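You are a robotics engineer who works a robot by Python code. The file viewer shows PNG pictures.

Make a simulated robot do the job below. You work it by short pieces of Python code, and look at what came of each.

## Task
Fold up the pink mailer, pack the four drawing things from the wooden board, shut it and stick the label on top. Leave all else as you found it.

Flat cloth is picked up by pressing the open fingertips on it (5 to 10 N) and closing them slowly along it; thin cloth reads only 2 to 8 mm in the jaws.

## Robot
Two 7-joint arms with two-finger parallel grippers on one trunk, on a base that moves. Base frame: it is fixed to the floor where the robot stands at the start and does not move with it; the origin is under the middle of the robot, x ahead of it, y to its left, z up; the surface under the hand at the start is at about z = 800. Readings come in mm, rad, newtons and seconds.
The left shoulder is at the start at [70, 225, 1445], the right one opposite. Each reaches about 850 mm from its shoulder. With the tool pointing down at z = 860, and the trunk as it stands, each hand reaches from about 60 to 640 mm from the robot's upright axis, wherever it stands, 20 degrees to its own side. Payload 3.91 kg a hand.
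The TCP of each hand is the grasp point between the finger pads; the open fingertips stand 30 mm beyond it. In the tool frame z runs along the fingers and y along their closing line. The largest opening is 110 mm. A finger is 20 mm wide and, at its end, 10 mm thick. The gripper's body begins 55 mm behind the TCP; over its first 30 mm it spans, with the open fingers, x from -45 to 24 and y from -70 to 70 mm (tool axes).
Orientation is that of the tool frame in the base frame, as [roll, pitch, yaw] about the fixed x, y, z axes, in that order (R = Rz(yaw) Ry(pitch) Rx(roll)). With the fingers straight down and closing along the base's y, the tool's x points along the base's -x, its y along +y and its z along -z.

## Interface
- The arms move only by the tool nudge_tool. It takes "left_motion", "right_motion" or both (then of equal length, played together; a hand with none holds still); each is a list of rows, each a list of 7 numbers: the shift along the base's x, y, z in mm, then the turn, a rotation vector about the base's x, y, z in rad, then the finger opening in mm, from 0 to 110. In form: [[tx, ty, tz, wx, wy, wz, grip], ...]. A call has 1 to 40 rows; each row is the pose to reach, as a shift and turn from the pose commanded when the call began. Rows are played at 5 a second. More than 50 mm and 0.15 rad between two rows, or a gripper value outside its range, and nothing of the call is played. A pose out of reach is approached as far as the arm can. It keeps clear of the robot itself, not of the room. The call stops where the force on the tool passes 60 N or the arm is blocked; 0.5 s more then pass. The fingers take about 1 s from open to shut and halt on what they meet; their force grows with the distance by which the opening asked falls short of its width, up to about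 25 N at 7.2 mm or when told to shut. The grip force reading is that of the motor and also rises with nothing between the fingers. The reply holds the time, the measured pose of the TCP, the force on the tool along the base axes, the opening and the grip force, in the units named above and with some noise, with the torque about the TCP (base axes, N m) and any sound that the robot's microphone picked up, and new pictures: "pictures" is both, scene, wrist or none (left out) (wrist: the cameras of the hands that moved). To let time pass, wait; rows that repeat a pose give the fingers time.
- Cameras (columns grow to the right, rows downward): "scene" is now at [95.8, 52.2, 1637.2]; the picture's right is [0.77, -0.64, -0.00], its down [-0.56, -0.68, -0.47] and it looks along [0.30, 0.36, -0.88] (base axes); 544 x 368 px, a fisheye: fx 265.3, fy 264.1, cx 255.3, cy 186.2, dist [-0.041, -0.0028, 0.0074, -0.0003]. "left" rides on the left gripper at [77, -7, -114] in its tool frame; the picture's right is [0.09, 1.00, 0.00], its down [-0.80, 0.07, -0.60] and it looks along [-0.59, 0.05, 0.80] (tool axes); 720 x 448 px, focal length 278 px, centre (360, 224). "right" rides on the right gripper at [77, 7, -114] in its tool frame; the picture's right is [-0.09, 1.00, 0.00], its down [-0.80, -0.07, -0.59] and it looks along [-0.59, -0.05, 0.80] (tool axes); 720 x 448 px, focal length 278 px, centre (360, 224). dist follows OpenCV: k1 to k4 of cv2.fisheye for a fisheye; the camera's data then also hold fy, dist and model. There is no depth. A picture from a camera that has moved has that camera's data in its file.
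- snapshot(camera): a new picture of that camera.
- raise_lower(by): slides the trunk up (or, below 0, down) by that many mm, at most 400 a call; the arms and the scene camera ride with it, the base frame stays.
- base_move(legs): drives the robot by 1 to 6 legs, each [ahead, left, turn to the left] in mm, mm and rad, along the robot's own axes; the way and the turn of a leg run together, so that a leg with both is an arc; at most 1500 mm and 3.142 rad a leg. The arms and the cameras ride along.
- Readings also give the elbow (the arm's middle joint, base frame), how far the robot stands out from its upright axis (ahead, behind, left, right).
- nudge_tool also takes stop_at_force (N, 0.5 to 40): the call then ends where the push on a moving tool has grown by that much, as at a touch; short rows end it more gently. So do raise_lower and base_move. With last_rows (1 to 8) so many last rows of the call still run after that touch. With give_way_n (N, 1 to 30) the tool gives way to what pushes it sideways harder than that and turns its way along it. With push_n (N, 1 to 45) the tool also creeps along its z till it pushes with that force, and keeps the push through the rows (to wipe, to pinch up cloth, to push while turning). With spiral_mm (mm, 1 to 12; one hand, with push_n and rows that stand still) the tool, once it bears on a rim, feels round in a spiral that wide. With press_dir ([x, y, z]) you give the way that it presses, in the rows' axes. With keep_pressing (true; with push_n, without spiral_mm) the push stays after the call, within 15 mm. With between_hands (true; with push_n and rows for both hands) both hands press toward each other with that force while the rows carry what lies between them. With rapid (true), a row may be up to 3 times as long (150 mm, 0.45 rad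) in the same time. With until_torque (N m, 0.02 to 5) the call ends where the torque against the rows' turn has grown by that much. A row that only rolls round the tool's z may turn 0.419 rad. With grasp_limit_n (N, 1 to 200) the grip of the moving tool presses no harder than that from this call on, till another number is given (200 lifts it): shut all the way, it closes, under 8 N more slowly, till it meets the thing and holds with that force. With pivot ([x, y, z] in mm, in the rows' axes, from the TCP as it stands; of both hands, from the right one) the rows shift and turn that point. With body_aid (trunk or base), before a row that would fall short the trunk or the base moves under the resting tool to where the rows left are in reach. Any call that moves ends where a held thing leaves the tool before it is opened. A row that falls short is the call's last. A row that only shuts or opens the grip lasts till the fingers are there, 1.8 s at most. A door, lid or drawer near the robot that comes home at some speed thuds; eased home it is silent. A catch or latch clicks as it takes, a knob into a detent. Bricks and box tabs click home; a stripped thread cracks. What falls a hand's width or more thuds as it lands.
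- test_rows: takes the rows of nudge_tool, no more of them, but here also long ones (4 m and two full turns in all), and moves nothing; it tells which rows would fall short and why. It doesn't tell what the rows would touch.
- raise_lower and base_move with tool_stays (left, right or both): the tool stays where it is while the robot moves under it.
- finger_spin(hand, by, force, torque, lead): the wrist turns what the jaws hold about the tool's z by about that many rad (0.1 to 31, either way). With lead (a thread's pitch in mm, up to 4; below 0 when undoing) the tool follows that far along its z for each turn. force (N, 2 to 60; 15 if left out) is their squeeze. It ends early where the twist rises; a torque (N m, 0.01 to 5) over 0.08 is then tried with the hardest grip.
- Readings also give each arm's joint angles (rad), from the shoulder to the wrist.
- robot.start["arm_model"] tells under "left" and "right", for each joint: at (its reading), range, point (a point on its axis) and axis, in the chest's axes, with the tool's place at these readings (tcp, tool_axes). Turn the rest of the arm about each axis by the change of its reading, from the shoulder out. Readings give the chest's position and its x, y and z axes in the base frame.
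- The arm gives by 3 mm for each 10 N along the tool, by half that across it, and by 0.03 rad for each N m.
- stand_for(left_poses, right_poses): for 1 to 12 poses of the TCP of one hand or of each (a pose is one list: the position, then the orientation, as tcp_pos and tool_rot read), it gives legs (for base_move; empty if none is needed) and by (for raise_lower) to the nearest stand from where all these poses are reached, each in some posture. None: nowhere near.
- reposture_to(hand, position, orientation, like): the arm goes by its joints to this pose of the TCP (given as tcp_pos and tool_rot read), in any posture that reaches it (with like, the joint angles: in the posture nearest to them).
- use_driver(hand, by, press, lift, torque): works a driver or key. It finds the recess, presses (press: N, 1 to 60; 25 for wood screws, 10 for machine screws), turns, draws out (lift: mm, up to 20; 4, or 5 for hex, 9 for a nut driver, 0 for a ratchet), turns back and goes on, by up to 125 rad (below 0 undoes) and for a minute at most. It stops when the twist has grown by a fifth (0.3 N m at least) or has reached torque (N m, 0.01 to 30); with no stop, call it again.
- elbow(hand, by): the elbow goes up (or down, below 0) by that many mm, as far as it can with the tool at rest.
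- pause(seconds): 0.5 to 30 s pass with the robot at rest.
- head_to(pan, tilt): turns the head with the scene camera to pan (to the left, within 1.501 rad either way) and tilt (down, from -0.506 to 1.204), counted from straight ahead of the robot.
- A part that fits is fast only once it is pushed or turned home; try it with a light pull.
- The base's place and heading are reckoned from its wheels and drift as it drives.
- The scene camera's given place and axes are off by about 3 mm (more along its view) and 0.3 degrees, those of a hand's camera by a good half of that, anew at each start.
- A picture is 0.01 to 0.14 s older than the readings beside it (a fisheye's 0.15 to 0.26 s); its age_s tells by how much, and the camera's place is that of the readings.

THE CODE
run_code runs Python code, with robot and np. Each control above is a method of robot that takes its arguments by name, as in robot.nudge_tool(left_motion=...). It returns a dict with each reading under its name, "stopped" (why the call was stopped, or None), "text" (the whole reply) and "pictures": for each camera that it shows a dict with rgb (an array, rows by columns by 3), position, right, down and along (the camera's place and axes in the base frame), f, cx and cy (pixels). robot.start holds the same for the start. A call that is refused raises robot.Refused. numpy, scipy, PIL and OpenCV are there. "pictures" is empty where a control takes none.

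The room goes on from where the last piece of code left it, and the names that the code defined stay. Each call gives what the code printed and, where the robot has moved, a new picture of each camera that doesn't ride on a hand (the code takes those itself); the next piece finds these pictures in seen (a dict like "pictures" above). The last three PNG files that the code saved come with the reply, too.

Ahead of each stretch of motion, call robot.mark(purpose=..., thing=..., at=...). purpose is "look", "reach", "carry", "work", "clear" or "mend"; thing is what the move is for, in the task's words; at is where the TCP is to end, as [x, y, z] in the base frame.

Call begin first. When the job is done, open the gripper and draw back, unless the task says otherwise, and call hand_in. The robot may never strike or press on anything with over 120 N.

Request:
begin()

```text
The code runs in /workdir/runs/start0.
time: 0.0
left_tcp_pos: [409.6, 458.1, 1011.6]
left_tool_rot: [3.14, -0.002, 3.14]
left_contact_force: [-0.2, -0.5, 0.6]
left_ft_torque: [-0.01, 0.03, 0.01]
left_opening: 110.0
left_grasp_force: 0.1
left_joint angles: [0.093, 0.052, 0.618, 1.67, -0.049, -1.775, -0.571]
left_elbow: [114.5, 251.5, 1147.7]
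right_tcp_pos: [373.8, 22.5, 957.1]
right_tool_rot: [-3.139, -0.002, -3.141]
right_contact_force: [-0.2, 0.4, 0.0]
right_ft_torque: [0.0, -0.01, 0.01]
right_opening: 109.9
right_grasp_force: 0.0
right_joint angles: [0.021, -0.017, -0.681, 1.607, -0.007, -1.634, 0.688]
right_elbow: [92.9, -207.9, 1147.3]
trunk travel left (down, up): [-940.0, 0.0]
robot x, y, heading: [0.9, -2.6, 0.003]
stands out: [460.0, 265.0, 528.0, 288.0]
chest position: [3.0, 2.7, 1445.2]
chest axes: [[1.0, 0.0, -0.0027], [0.0, 1.0, -0.0014], [0.0027, 0.0014, 1.0]]
head pan, tilt: [0.878, 1.075]
at 0 s; pictures: scene
```

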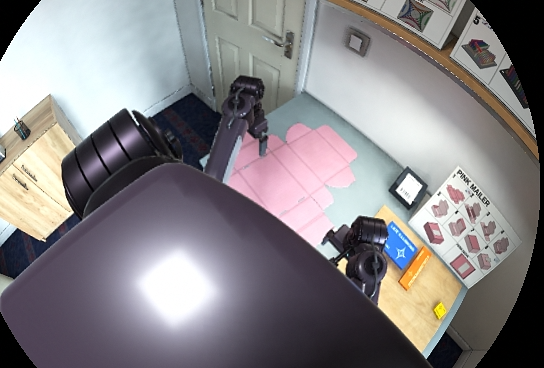

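```python
from PIL import Image
import cv2, json
print(robot.start.keys())
def save(p,name,scale=1):
    im=Image.fromarray(p['rgb'])
    if scale!=1: im=im.resize((int(im.width*scale),int(im.height*scale)),Image.LANCZOS)
    im.save(name)
for c in ['scene','left','right']:
    r=robot.snapshot(camera=c)
    p=r['pictures'][c]
    print(c,{k:v for k,v in p.items() if k!='rgb'})
    save(p,c+'.png',3 if c=='scene' else 2)
print(robot.start['arm_model'])
```

```text
dict_keys(['stopped', 'text', 'time', 'left_tcp_pos', 'left_tool_rot', 'left_contact_force', 'left_ft_torque', 'left_opening', 'left_grasp_force', 'left_joint angles', 'left_elbow', 'right_tcp_pos', 'right_tool_rot', 'right_contact_force', 'right_ft_torque', 'right_opening', 'right_grasp_force', 'right_joint angles', 'right_elbow', 'trunk travel left (down, up)', 'robot x, y, heading', 'stands out', 'chest position', 'chest axes', 'head pan, tilt', 'pictures', 'arm_model'])
scene {'position': array([  95.8,   52.2, 1637.2]), 'right': array([ 0.7692, -0.639 , -0.0012]), 'down': array([-0.5635, -0.6774, -0.4729]), 'along': array([ 0.3014,  0.3644, -0.8811]), 'f': 265.3, 'cx': 255.3, 'cy': 186.2, 'fy': 264.1, 'dist': array([-0.041 , -0.0028,  0.0074, -0.0003]), 'model': 'fisheye', 'age_s': 0.19}
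left {'position': array([ 332. ,  452. , 1125.4]), 'right': array([-0.0879,  0.9961,  0.    ]), 'down': array([0.8013, 0.0708, 0.594 ]), 'along': array([ 0.5917,  0.0523, -0.8044]), 'f': 278.4, 'cx': 360.0, 'cy': 224.0, 'age_s': 0.027}
right {'position': array([ 296.6,   28. , 1073.8]), 'right': array([ 8.820e-02,  9.961e-01, -3.000e-04]), 'down': array([ 0.8015, -0.0707,  0.5939]), 'along': array([ 0.5915, -0.0526, -0.8046]), 'f': 278.4, 'cx': 360.0, 'cy': 224.0, 'age_s': 0.048}
{'left': {'at': [0.09215, 0.05271, 0.61732, 1.67063, -0.04939, -1.77483, -0.5709], 'range': [[-1.15192, 2.96706], [-0.40143, 2.56563], [-2.56563, 2.56563], [0.03491, 2.51327], [-1.46608, 1.46608], [-2.00713, 2.00713], [-3.00197, 3.00197]], 'point': [[66.1, 152.9, 0.6], [66.1, 222.9, 0.7], [74.6, 227.8, -88.8], [110.7, 250.7, -295.3], [340.8, 415.3, -255.9], [402.6, 455.0, -240.3], [402.8, 455.1, -295.3]], 'axis': [[0.0, -1.0, -0.0014], [0.9955, -0.0001, 0.0948], [-0.0947, -0.0541, 0.994], [0.5804, -0.8143, 0.0109], [-0.1749, -0.1115, 0.9783], [0.5404, -0.8414, 0.0007], [-0.0045, -0.0021, 1.0]], 'slides': [False, False, False, False, False, False, False], 'tcp': [403.4, 455.4, -430.3], 'tool_axes': [[-1.0, 0.0, -0.0045], [0.0, 1.0, 0.0021], [0.0045, 0.0021, -1.0]]}, 'right': {'at': [0.02182, -0.01745, -0.6805, 1.60797, -0.00628, -1.63433, 0.68696], 'range': [[-1.15192, 2.96706], [-0.40143, 2.56563], [-2.56563, 2.56563], [0.03491, 2.51327], [-1.46608, 1.46608], [-2.00713, 2.00713], [-3.00197, 3.00197]], 'point': [[66.1, -157.1, 0.1], [66.1, -227.1, 0.0], [68.3, -225.4, -89.9], [89.0, -208.9, -299.2], [311.0, -29.1, -299.8], [368.8, 18.4, -294.7], [369.1, 18.5, -349.7]], 'axis': [[0.0, -1.0, -0.0014], [-0.9997, 0.0, -0.0245], [0.0245, 0.0188, -0.9995], [0.6294, -0.7771, 0.0008], [0.0533, 0.0422, -0.9977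], [0.6342, -0.7731, 0.0012], [0.0043, 0.0019, -1.0]], 'slides': [False, False, False, False, False, False, False], 'tcp': [369.7, 18.8, -484.7], 'tool_axes': [[-1.0, -0.0001, -0.0043], [-0.0001, 1.0, 0.0019], [0.0043, 0.0019, -1.0]]}}
at 0 s; pictures: scene.png, left.png, right.png
```

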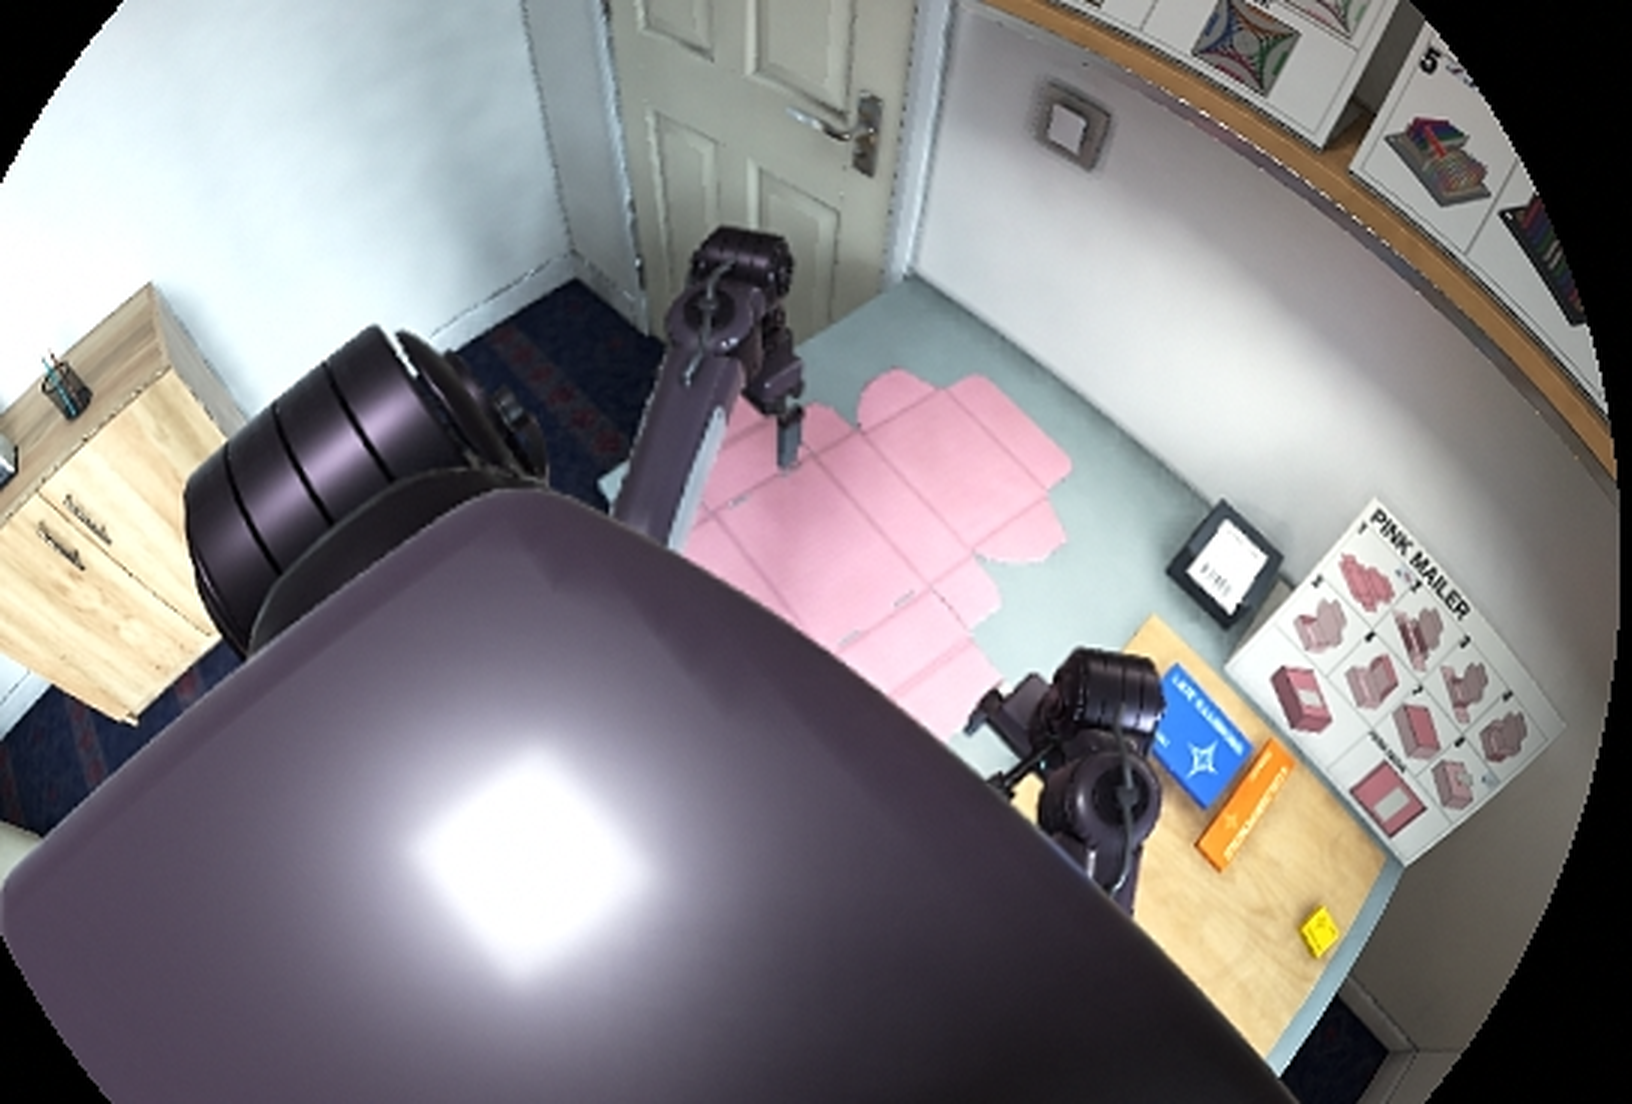

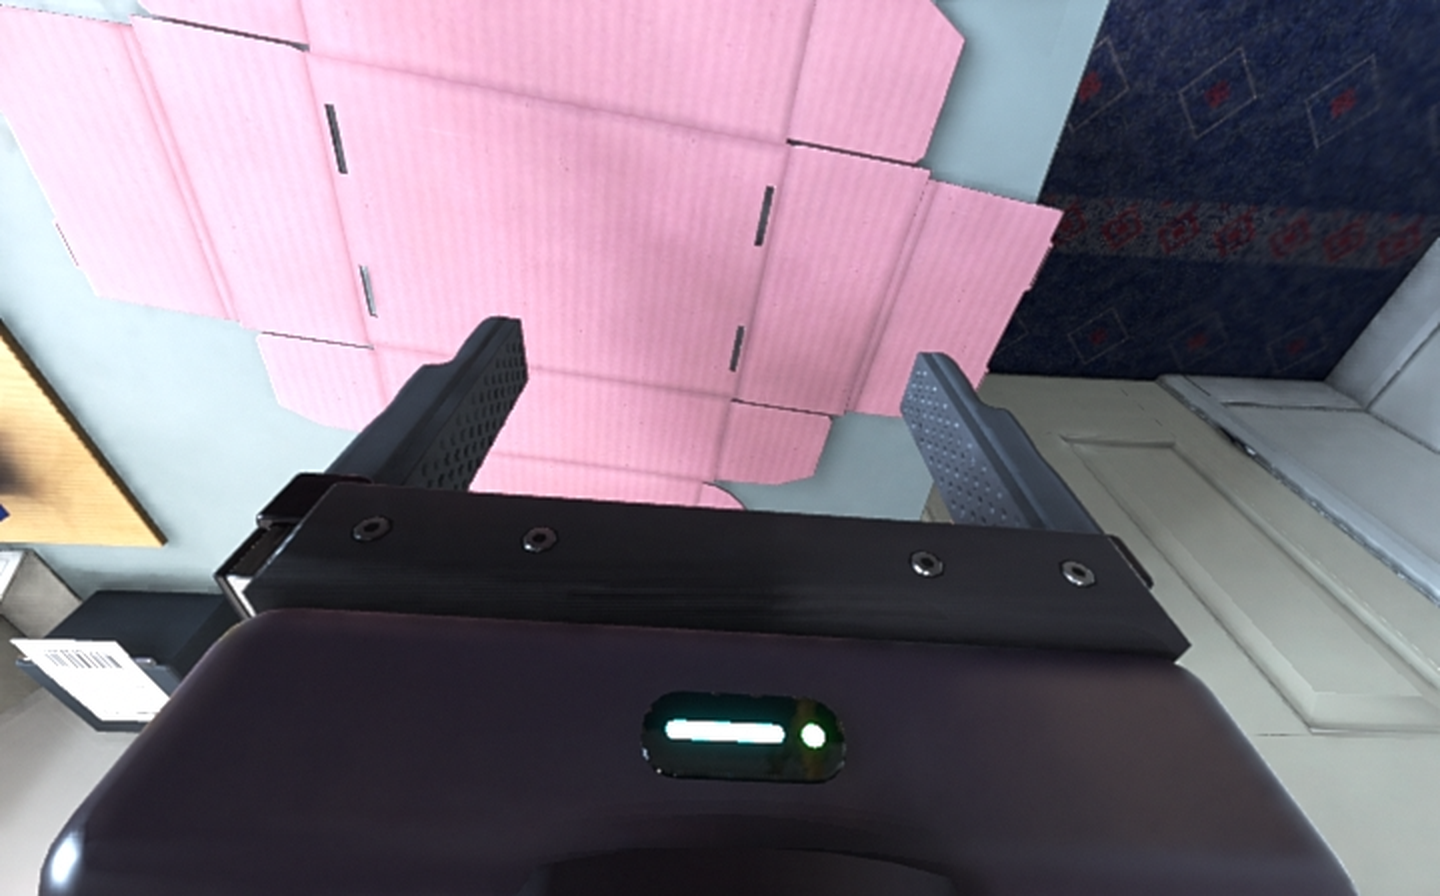

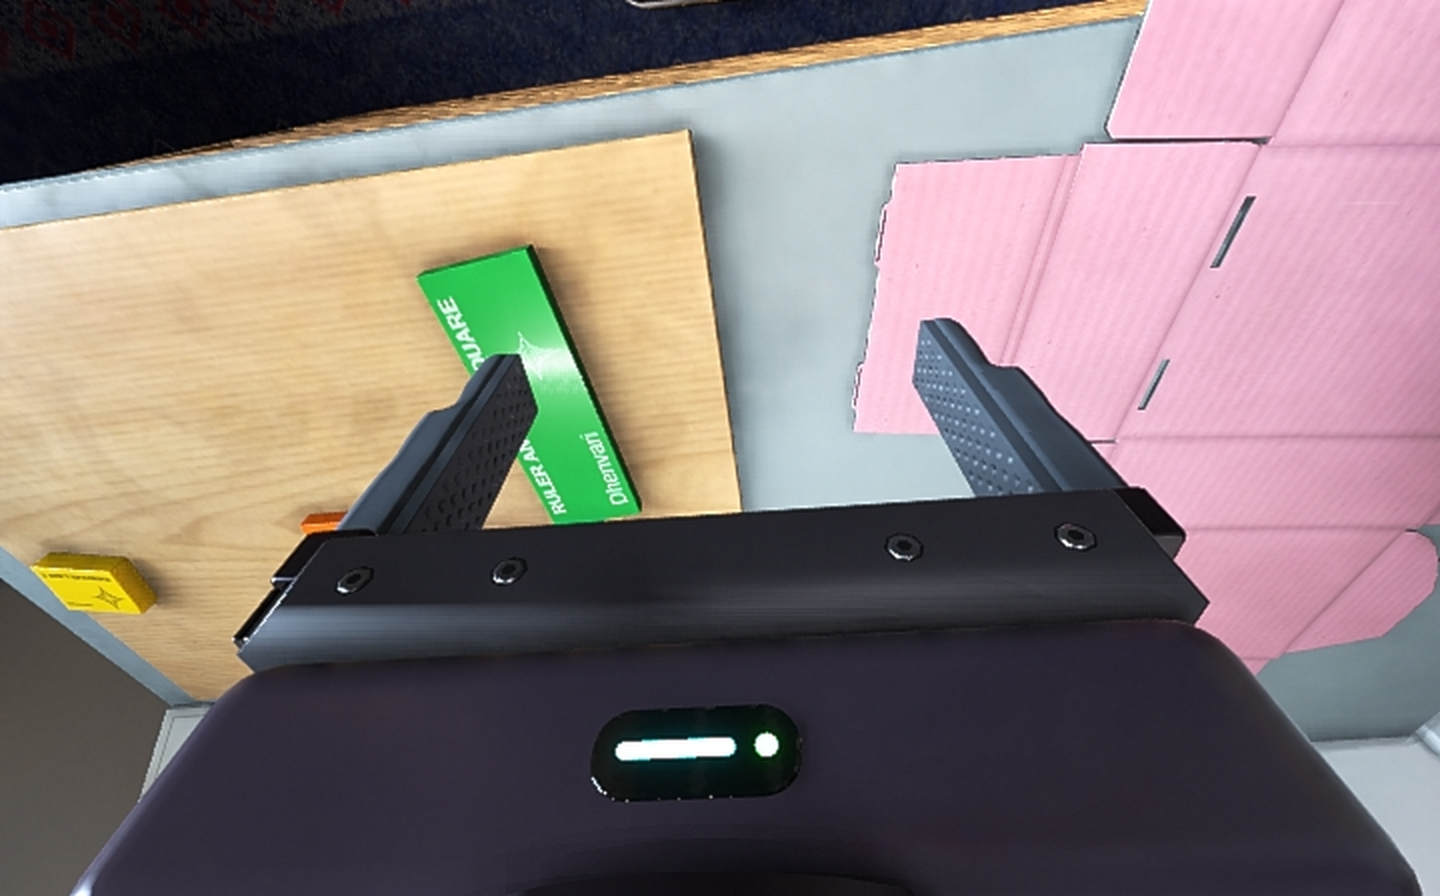

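```python
from scipy.spatial.transform import Rotation as Rot
def proj(p,P):
    P=np.asarray(P,float); sh=P.shape[:-1]; P=P.reshape(-1,3)-p['position']
    x=P@p['right'];y=P@p['down'];z=P@p['along']
    if p.get('model')=='fisheye':
        r=np.hypot(x,y);th=np.arctan2(r,z);k=p['dist']
        td=th*(1+k[0]*th**2+k[1]*th**4+k[2]*th**6+k[3]*th**8)
        s=td/np.maximum(r,1e-9)
        u=p['cx']+p['f']*x*s; v=p['cy']+p['fy']*y*s
    else:
        z=np.where(z>1,z,np.nan)
        u=p['cx']+p['f']*x/z; v=p['cy']+p['f']*y/z
    return np.stack([u,v],-1).reshape(sh+(2,))
def ray(p,u,v):
    if p.get('model')=='fisheye':
        a=(u-p['cx'])/p['f'];b=(v-p['cy'])/p['fy'];td=np.hypot(a,b);k=p['dist'];th=td
        for i in range(30):
            th=td/(1+k[0]*th**2+k[1]*th**4+k[2]*th**6+k[3]*th**8)
        s=np.sin(th)/max(td,1e-9)
        d=a*s*p['right']+b*s*p['down']+np.cos(th)*p['along']
    else:
        d=(u-p['cx'])/p['f']*p['right']+(v-p['cy'])/p['f']*p['down']+p['along']
    return d/np.linalg.norm(d)
def hit(p,u,v,z=800):
    d=ray(p,u,v);t=(z-p['position'][2])/d[2];return p['position']+t*d
def topview(p,x0,x1,y0,y1,z=800,s=2,grid=50,name=None):
    # picture: up = +x, left = +y
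    xs=x1-(np.arange(int((x1-x0)*s))+.5)/s; ys=y1-(np.arange(int((y1-y0)*s))+.5)/s
    X,Y=np.meshgrid(xs,ys,indexing='ij')
    uv=np.nan_to_num(proj(p,np.stack([X,Y,np.full_like(X,z)],-1)),nan=-10).astype(np.float32)
    im=cv2.remap(p['rgb'],uv[...,0],uv[...,1],cv2.INTER_CUBIC)
    im=np.ascontiguousarray(im)
    if grid:
        ov=im.copy()
        for x in range(int(np.ceil(x0/grid))*grid,int(x1)+1,grid):
            r=int((x1-x)*s);cv2.line(ov,(0,r),(im.shape[1],r),(0,255,255),1)
        for y in range(int(np.ceil(y0/grid))*grid,int(y1)+1,grid):
            c=int((y1-y)*s);cv2.line(ov,(c,0),(c,im.shape[0]),(0,255,255),1)
        im=cv2.addWeighted(im,.7,ov,.3,0)
        for x in range(int(np.ceil(x0/grid))*grid,int(x1)+1,grid):
            r=int((x1-x)*s);cv2.putText(im,str(x),(2,r-2),0,.45,(255,0,0),1)
        for y in range(int(np.ceil(y0/grid))*grid,int(y1)+1,grid):
            c=int((y1-y)*s);cv2.putText(im,str(y),(c+2,12),0,.45,(255,0,0),1)
    if name: Image.fromarray(im).save(name)
    return im
P0={c:robot.snapshot(camera=c)['pictures'][c] for c in ['scene','left','right']}
topview(P0['scene'],100,900,-500,800,s=1.2,name='a.png')
topview(P0['left'],150,700,50,750,s=2,name='b.png')
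im=Image.fromarray(P0['scene']['rgb']).crop((385,150,535,300)).resize((1200,1200),Image.BICUBIC).rotate(45);im.save('c.png')
```

```text
at 0 s; pictures: a.png, b.png, c.png
```

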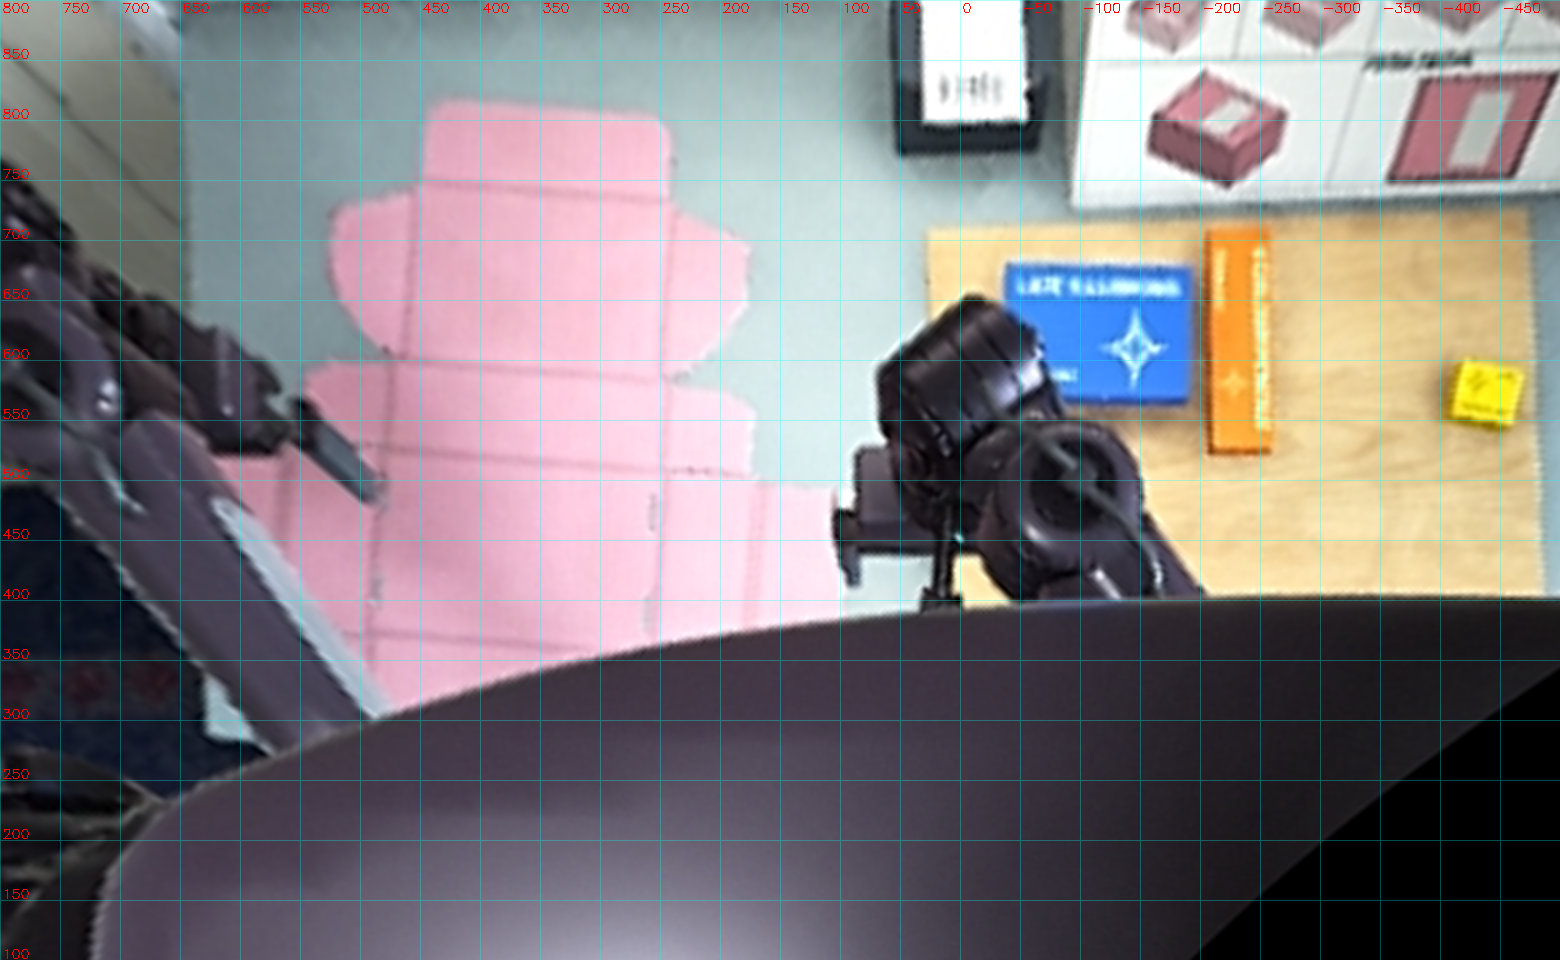

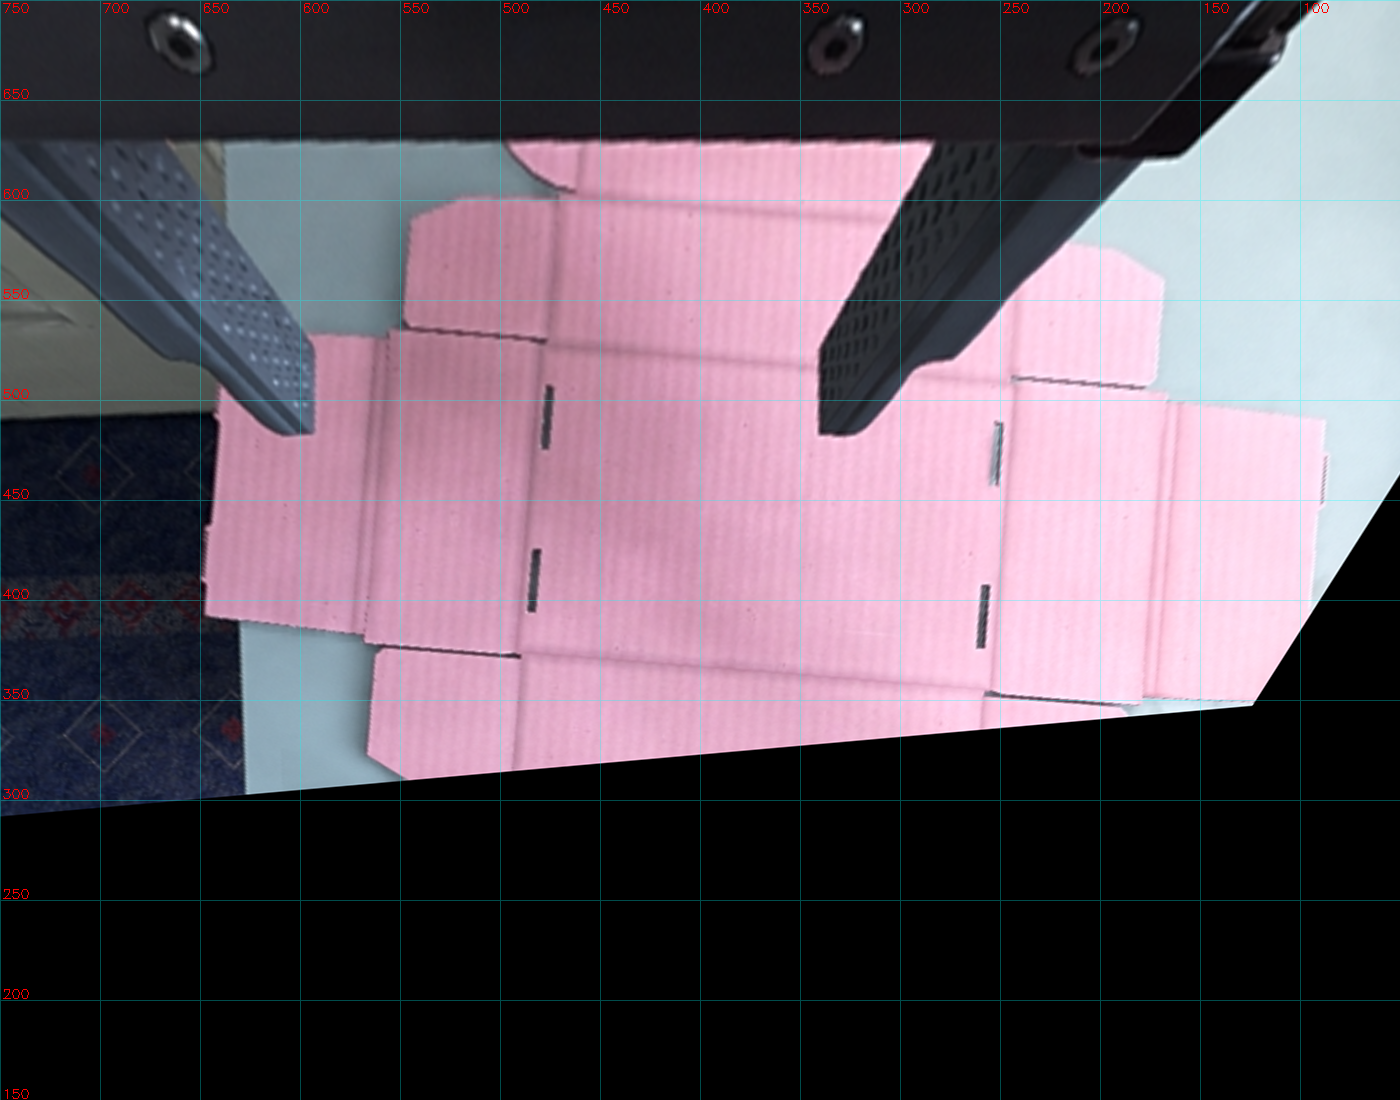

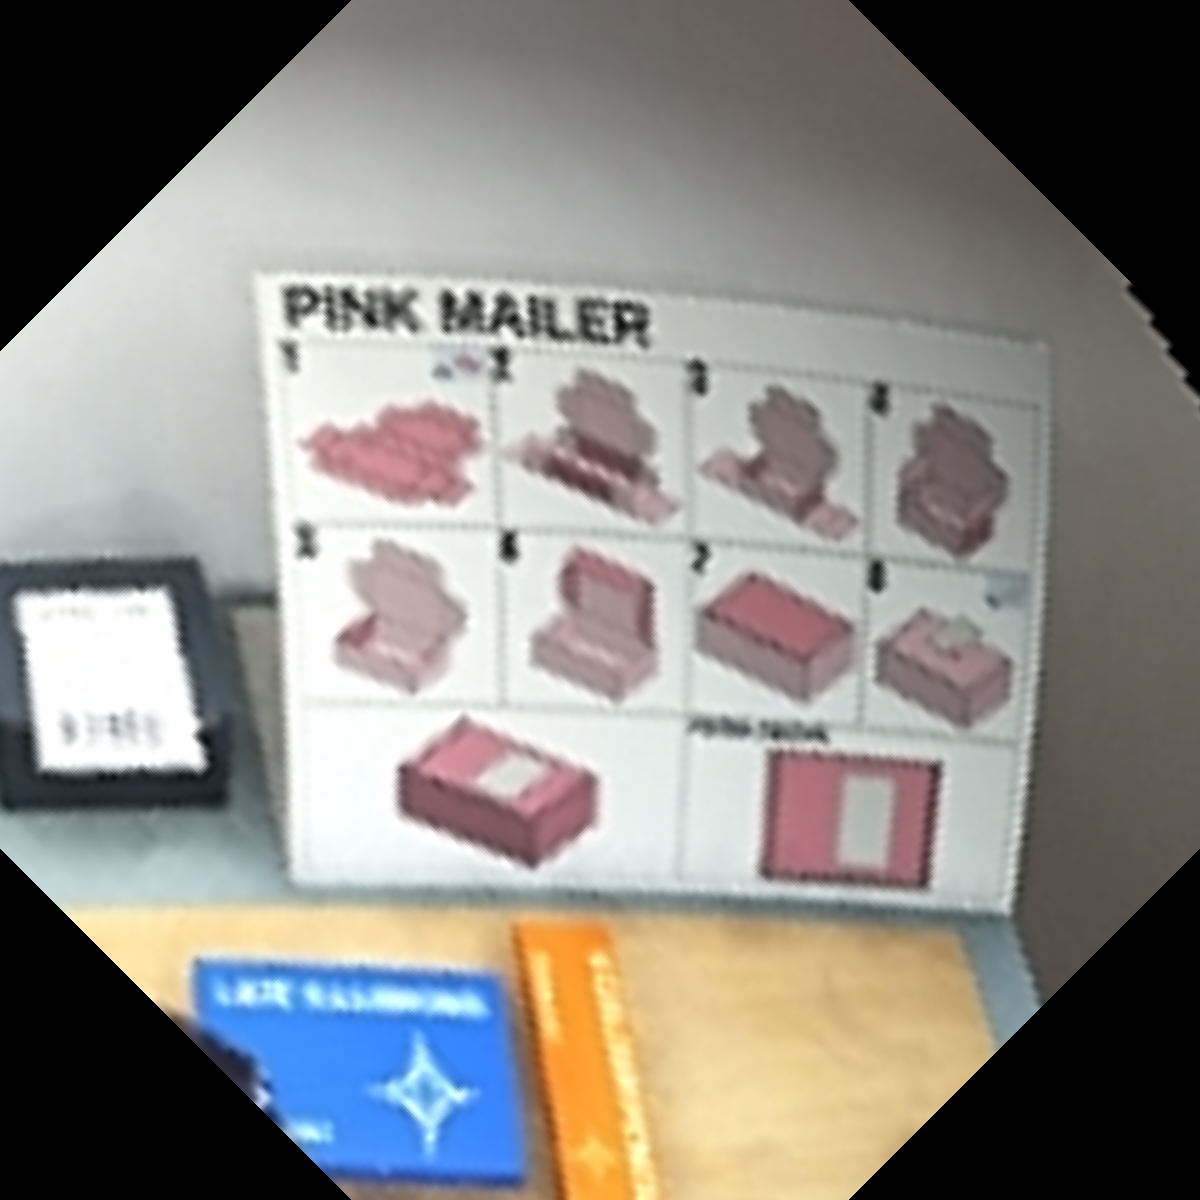

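```python
def snap(c,n=1):
    ps=[robot.snapshot(camera=c)['pictures'][c] for i in range(n)]
    p=dict(ps[-1])
    if n>1:
        p['rgb']=np.clip(np.mean([q['rgb'].astype(float) for q in ps],0)+.5,0,255).astype(np.uint8)
    return p
import time
t=time.time()
P0={c:snap(c,4) for c in ['scene','left','right']}
print(time.time()-t)
topview(P0['right'],230,650,-350,400,s=2,name='a.png')
def crop(p,box,s,name=None,rot=0):
    im=Image.fromarray(p['rgb']).crop(box);im=im.resize((int(im.width*s),int(im.height*s)),Image.BICUBIC)
    if rot: im=im.rotate(rot,expand=True)
    if name: im.save(name)
    return im
crop(P0['right'],(400,0,720,240),5,'b.png')
crop(P0['left'],(340,0,580,270),5,'c.png')
```

```text
9.725155353546143
at 0 s; pictures: a.png, b.png, c.png
```

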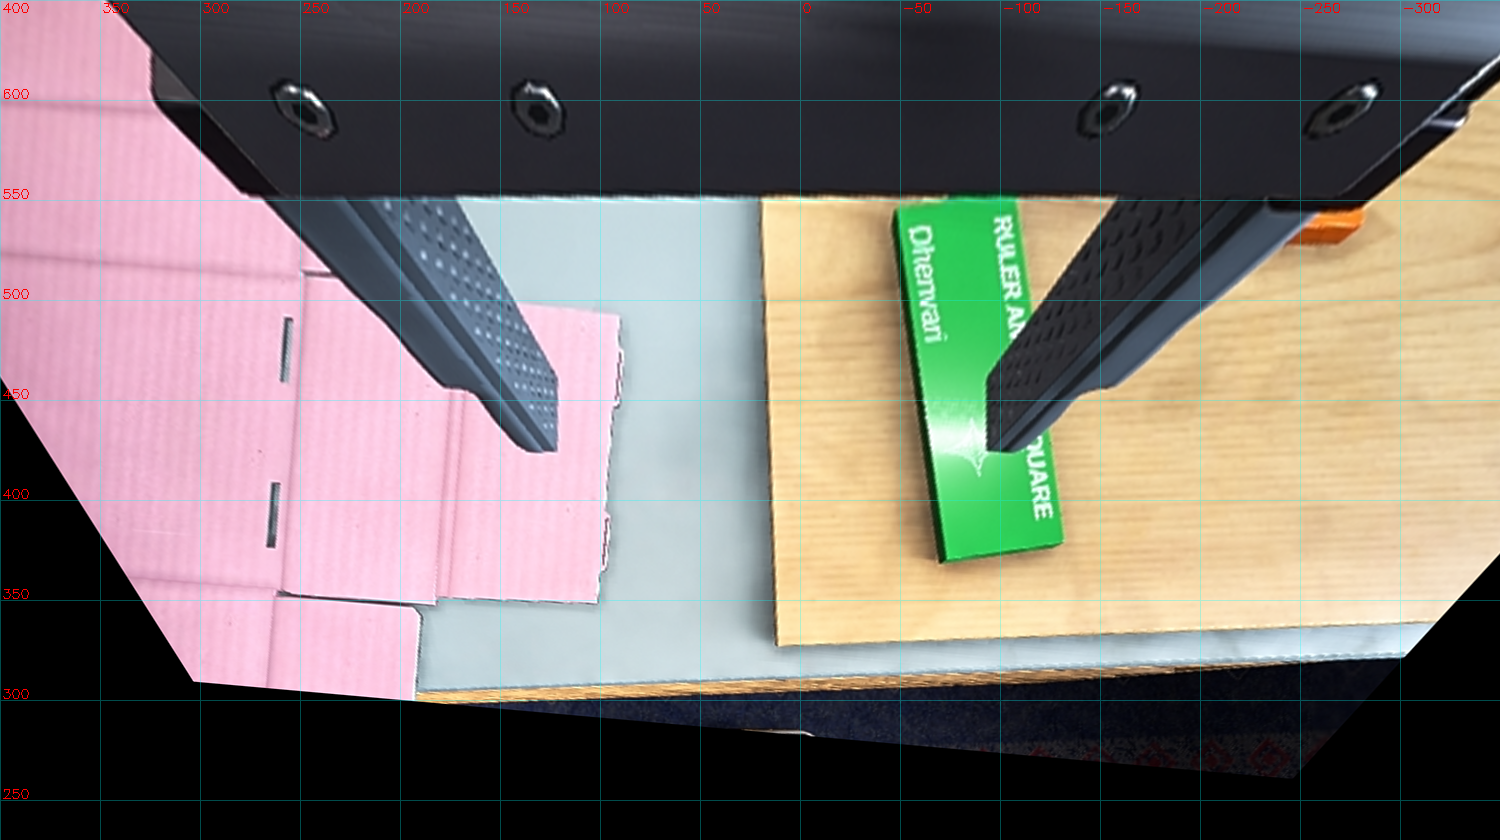

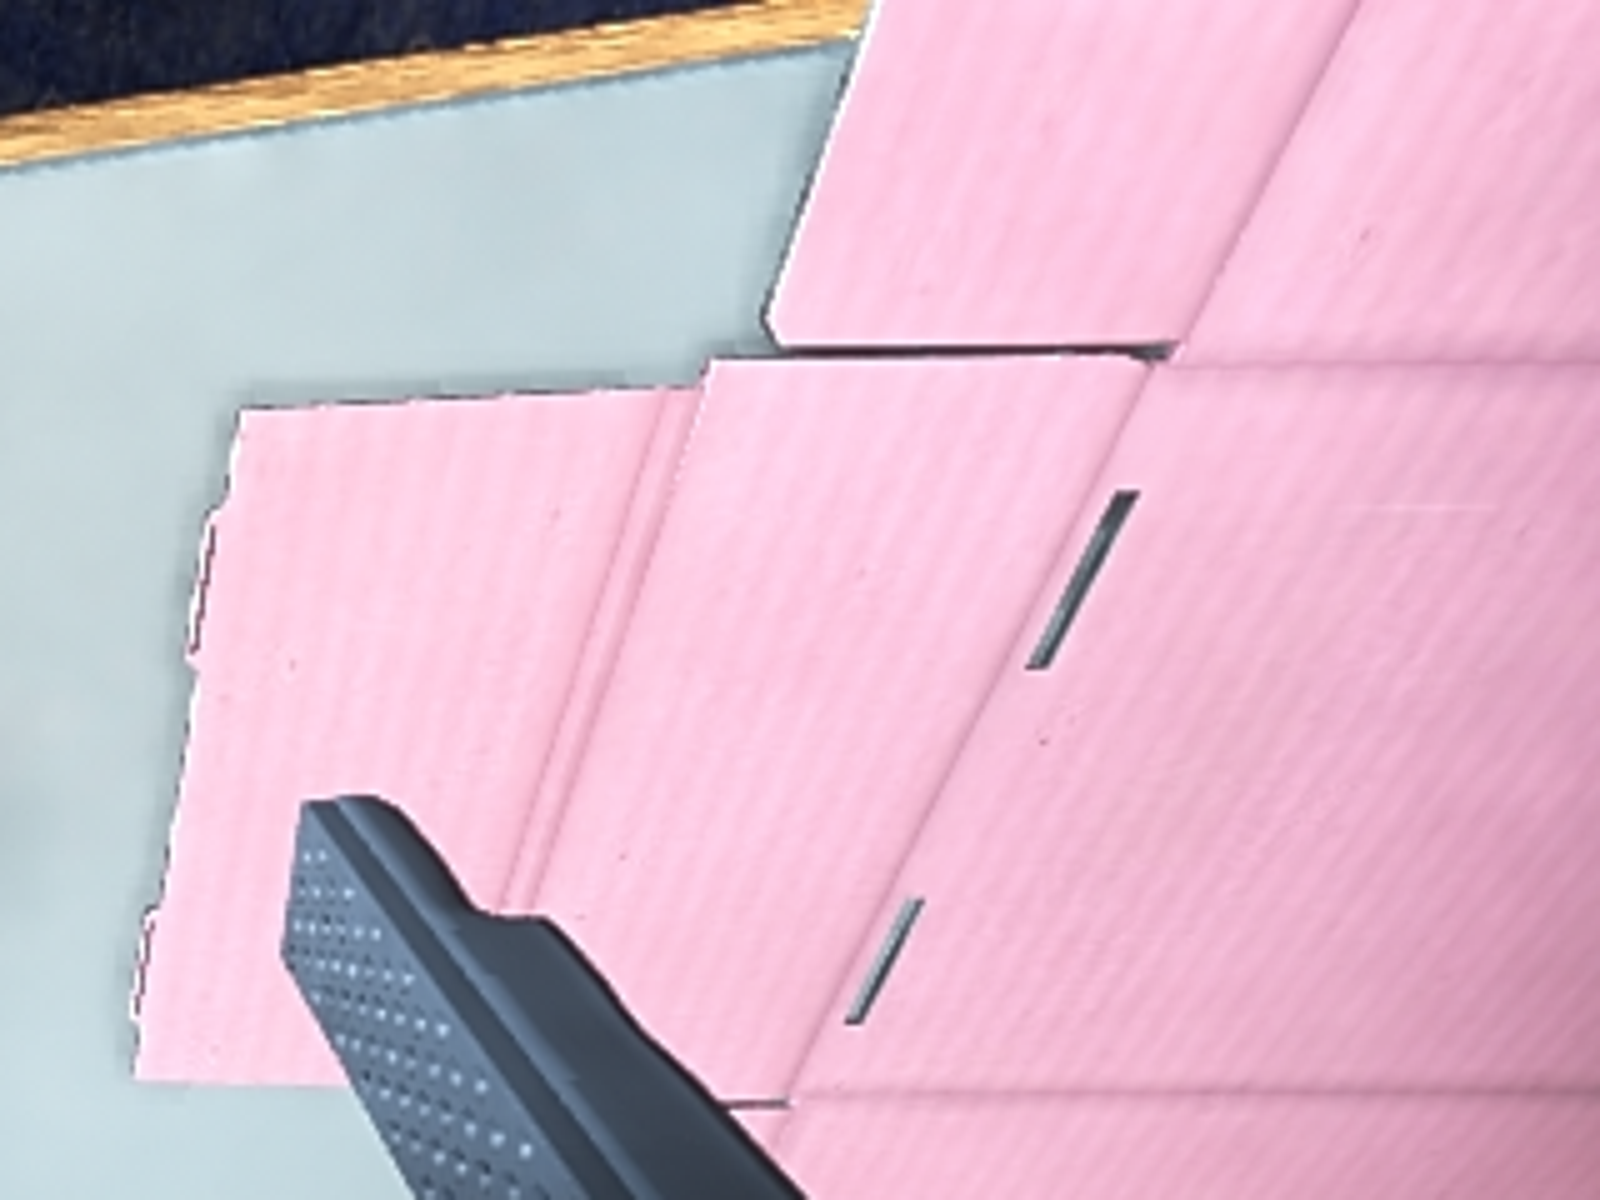

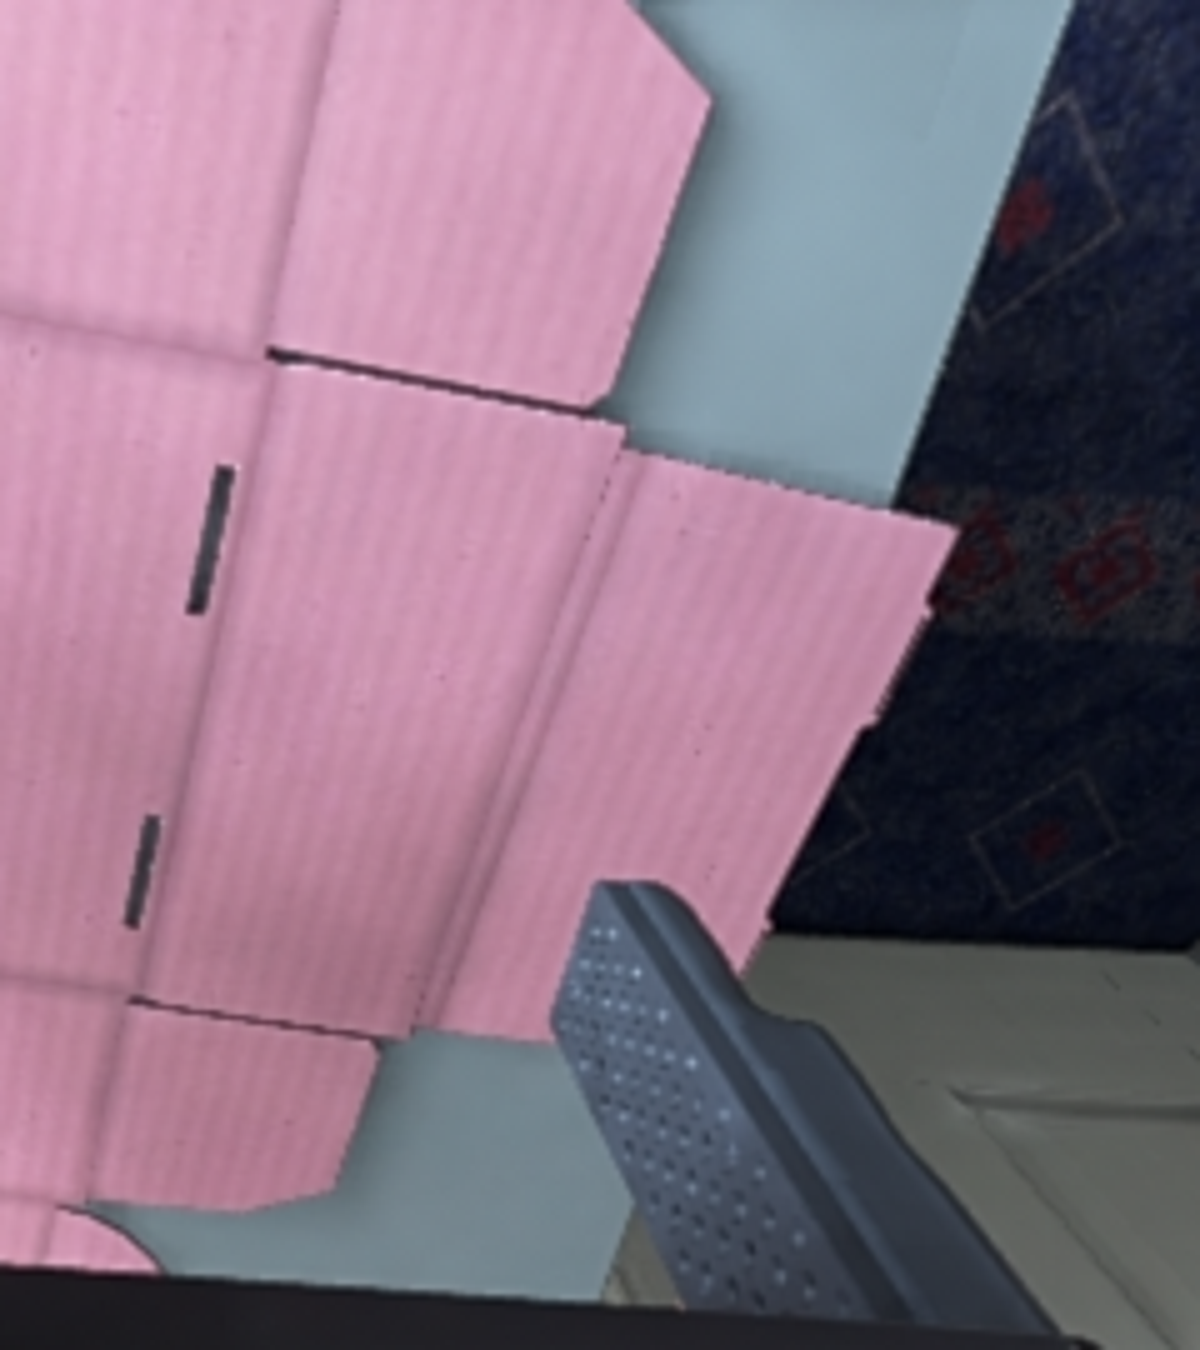

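```python
crop(P0['left'],(0,0,240,230),6,'a.png')
crop(P0['left'],(0,270,150,380),9,'b.png')
def tri(obs):
    A=np.zeros((3,3));b=np.zeros(3);L=[]
    for p,u,v in obs:
        d=ray(p,u,v);M=np.eye(3)-np.outer(d,d);A+=M;b+=M@p['position'];L.append((M,p['position']))
    X=np.linalg.solve(A,b)
    return X.round(1),[round(float(np.linalg.norm(M@(X-o))),1) for M,o in L]
```

```text
at 0 s; pictures: a.png, b.png
```

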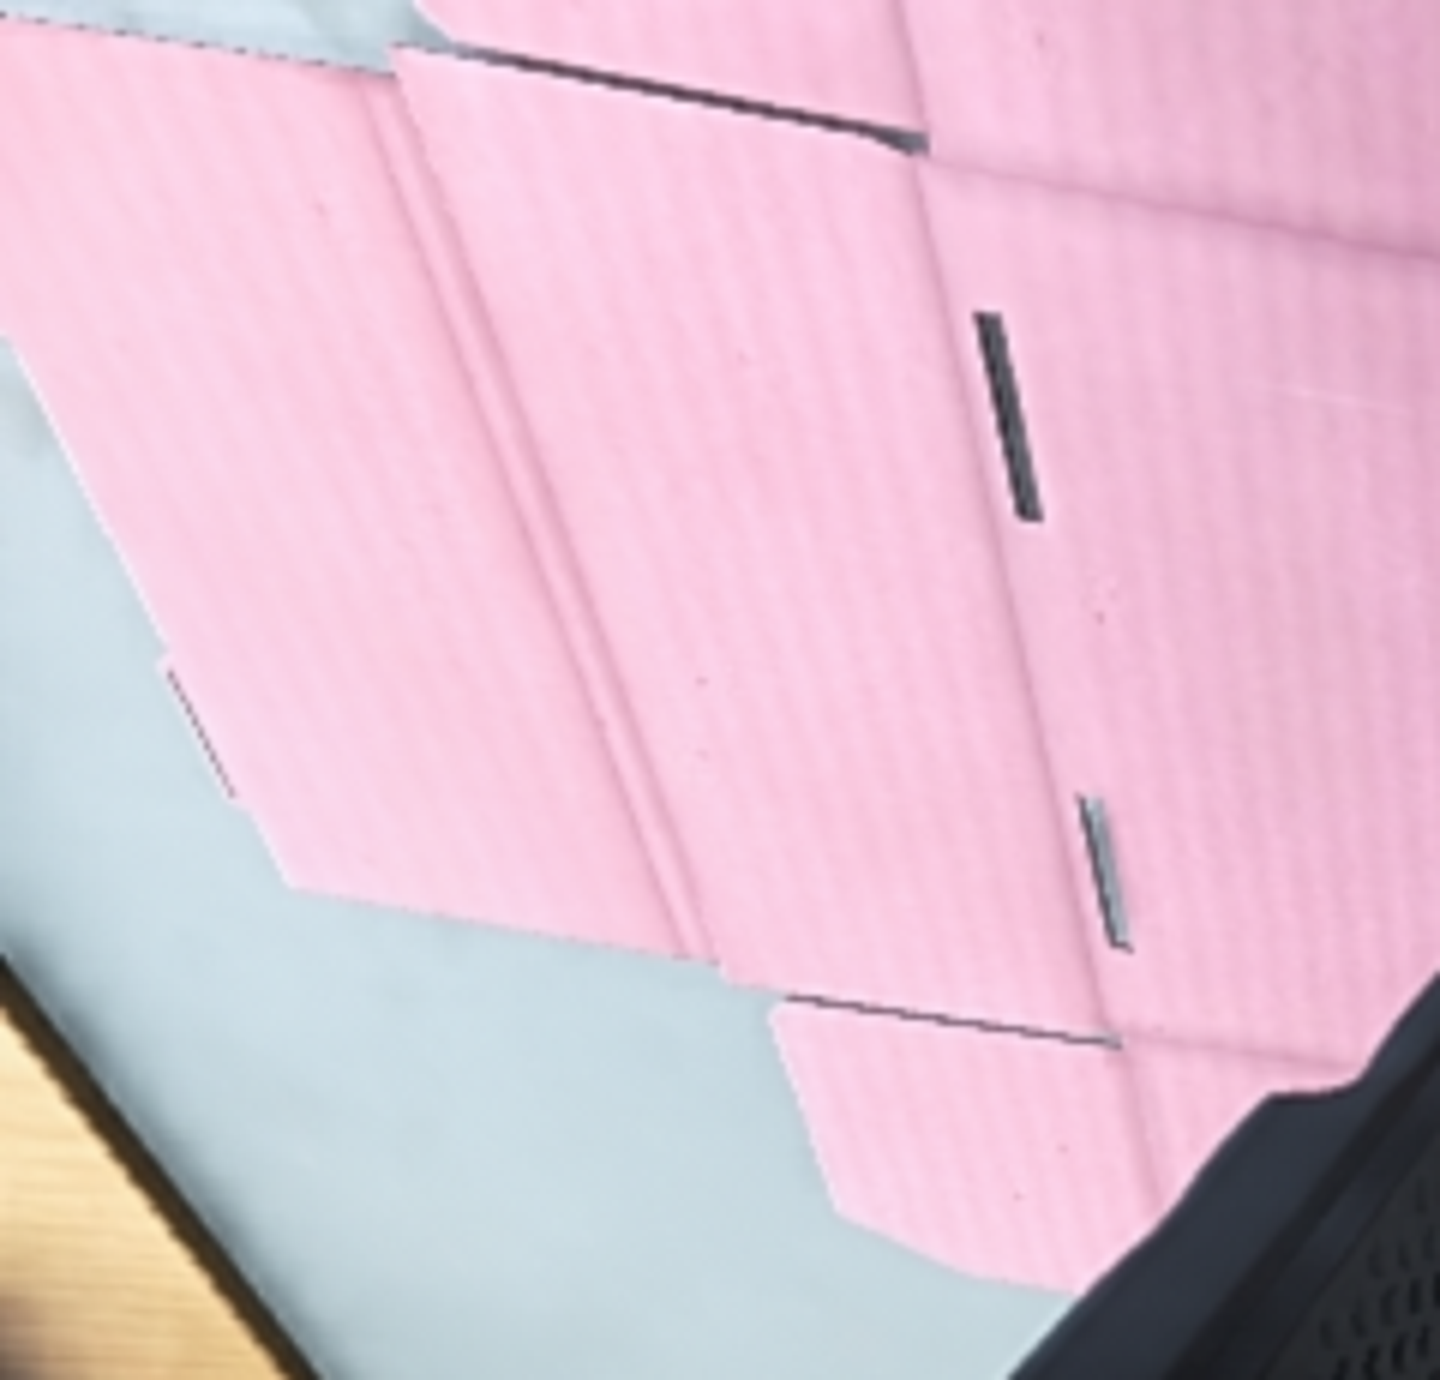

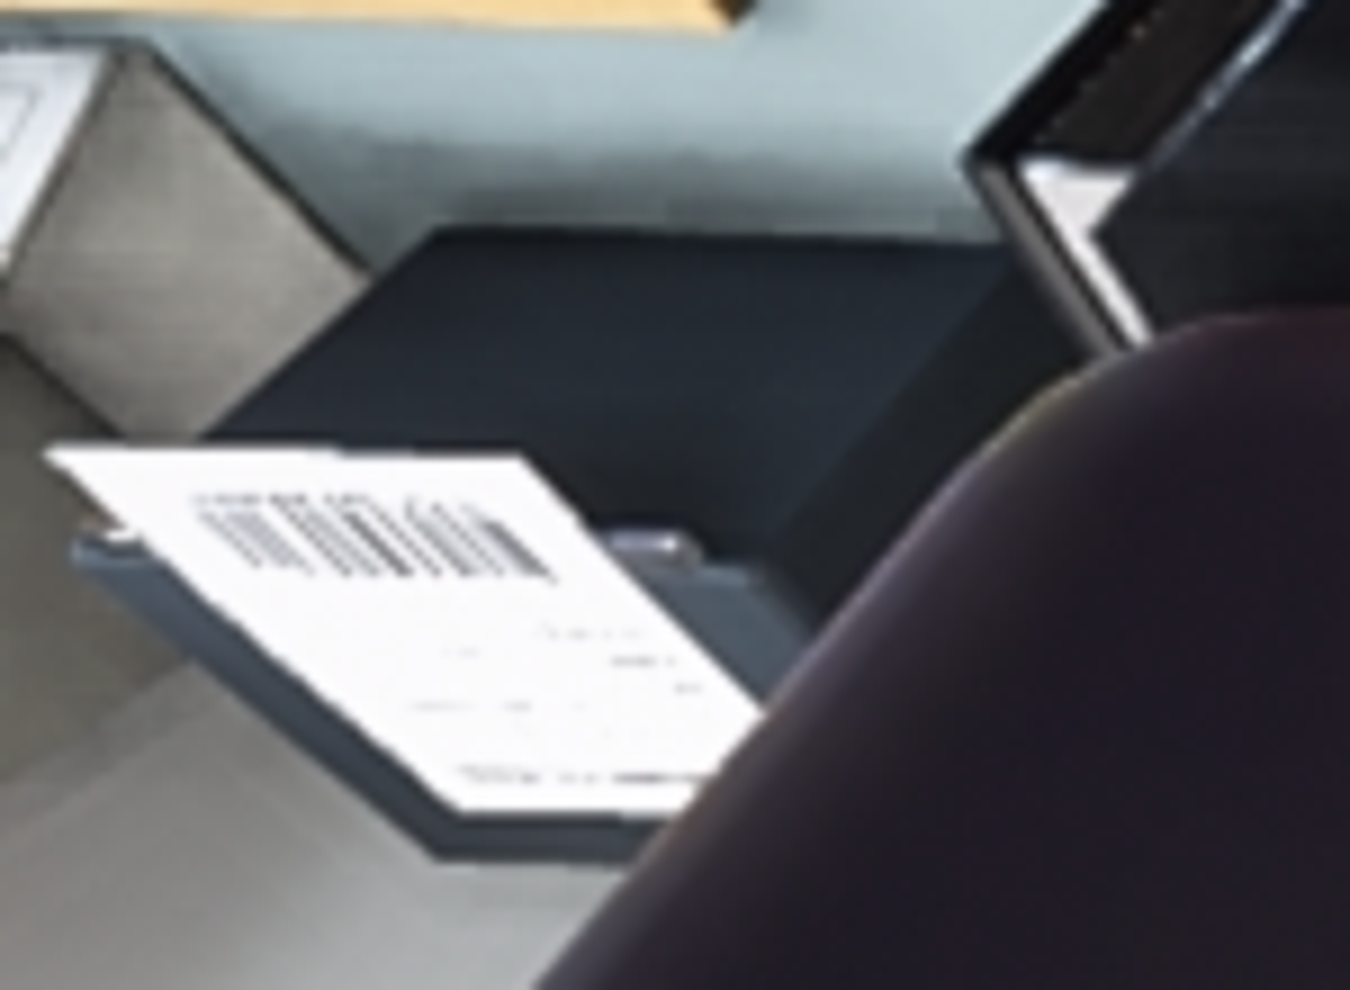

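```python
L=P0['left'];R_=P0['right']
def cl(x,y,box=(0,0),s=6): return (box[0]+x/s-.5,box[1]+y/s-.5)
pairs={'base nr':((915,157),(1160,365)),
'slot1a':((987,312),(1129,492)),'slot1b':((1030,521),(1037,668)),
'slot2a':((1090,796),(916,900)),'slot2b':((1122,950),(854,1023)),
'outer top near':((392,45),(708,360)),'inner far tip':((290,887),(135,1080)),
'speck base':((1100,616),(1044,742)),'speck outer':((701,681),(623,857)),'speck inner':((322,210),(554,513)),
'earroot far':((1122,1045),(792,1104)),'tab2 a':((158,662),(148,910)),'ear corner':((415,8),(765,320))}
for k,(a,b) in pairs.items():
    print(k,tri([(L,*cl(*a)),(R_,*cl(*b,box=(400,0),s=5))]))
S=P0['scene']
crop(S,(380,155,440,220),16,'a.png')
crop(S,(270,110,370,220),12,'b.png')
```

```text
base nr (array([354.6, 257.4, 803.5]), [0.1, 0.1])
slot1a (array([375.2, 261.8, 803.5]), [0.1, 0.1])
slot1b (array([406.9, 259. , 803.6]), [0.1, 0.1])
slot2a (array([456.3, 255. , 803.3]), [0.7, 0.7])
slot2b (array([487.7, 252.6, 803.6]), [0.4, 0.4])
outer top near (array([347.3, 181. , 801.1]), [0.1, 0.1])
inner far tip (array([489.5,  89.8, 802.6]), [0.8, 0.8])
speck base (array([422.2, 266.7, 803.7]), [0.4, 0.4])
speck outer (array([440.6, 189.5, 803.2]), [0.5, 0.5])
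speck inner (array([370.2, 159.6, 802.3]), [0.1, 0.1])
earroot far (array([510. , 246.3, 803.3]), [0.7, 0.7])
tab2 a (array([445.7,  90.3, 802.1]), [0.0, 0.0])
ear corner (array([342. , 188.1, 802.5]), [0.4, 0.4])
at 0 s; pictures: a.png, b.png
```

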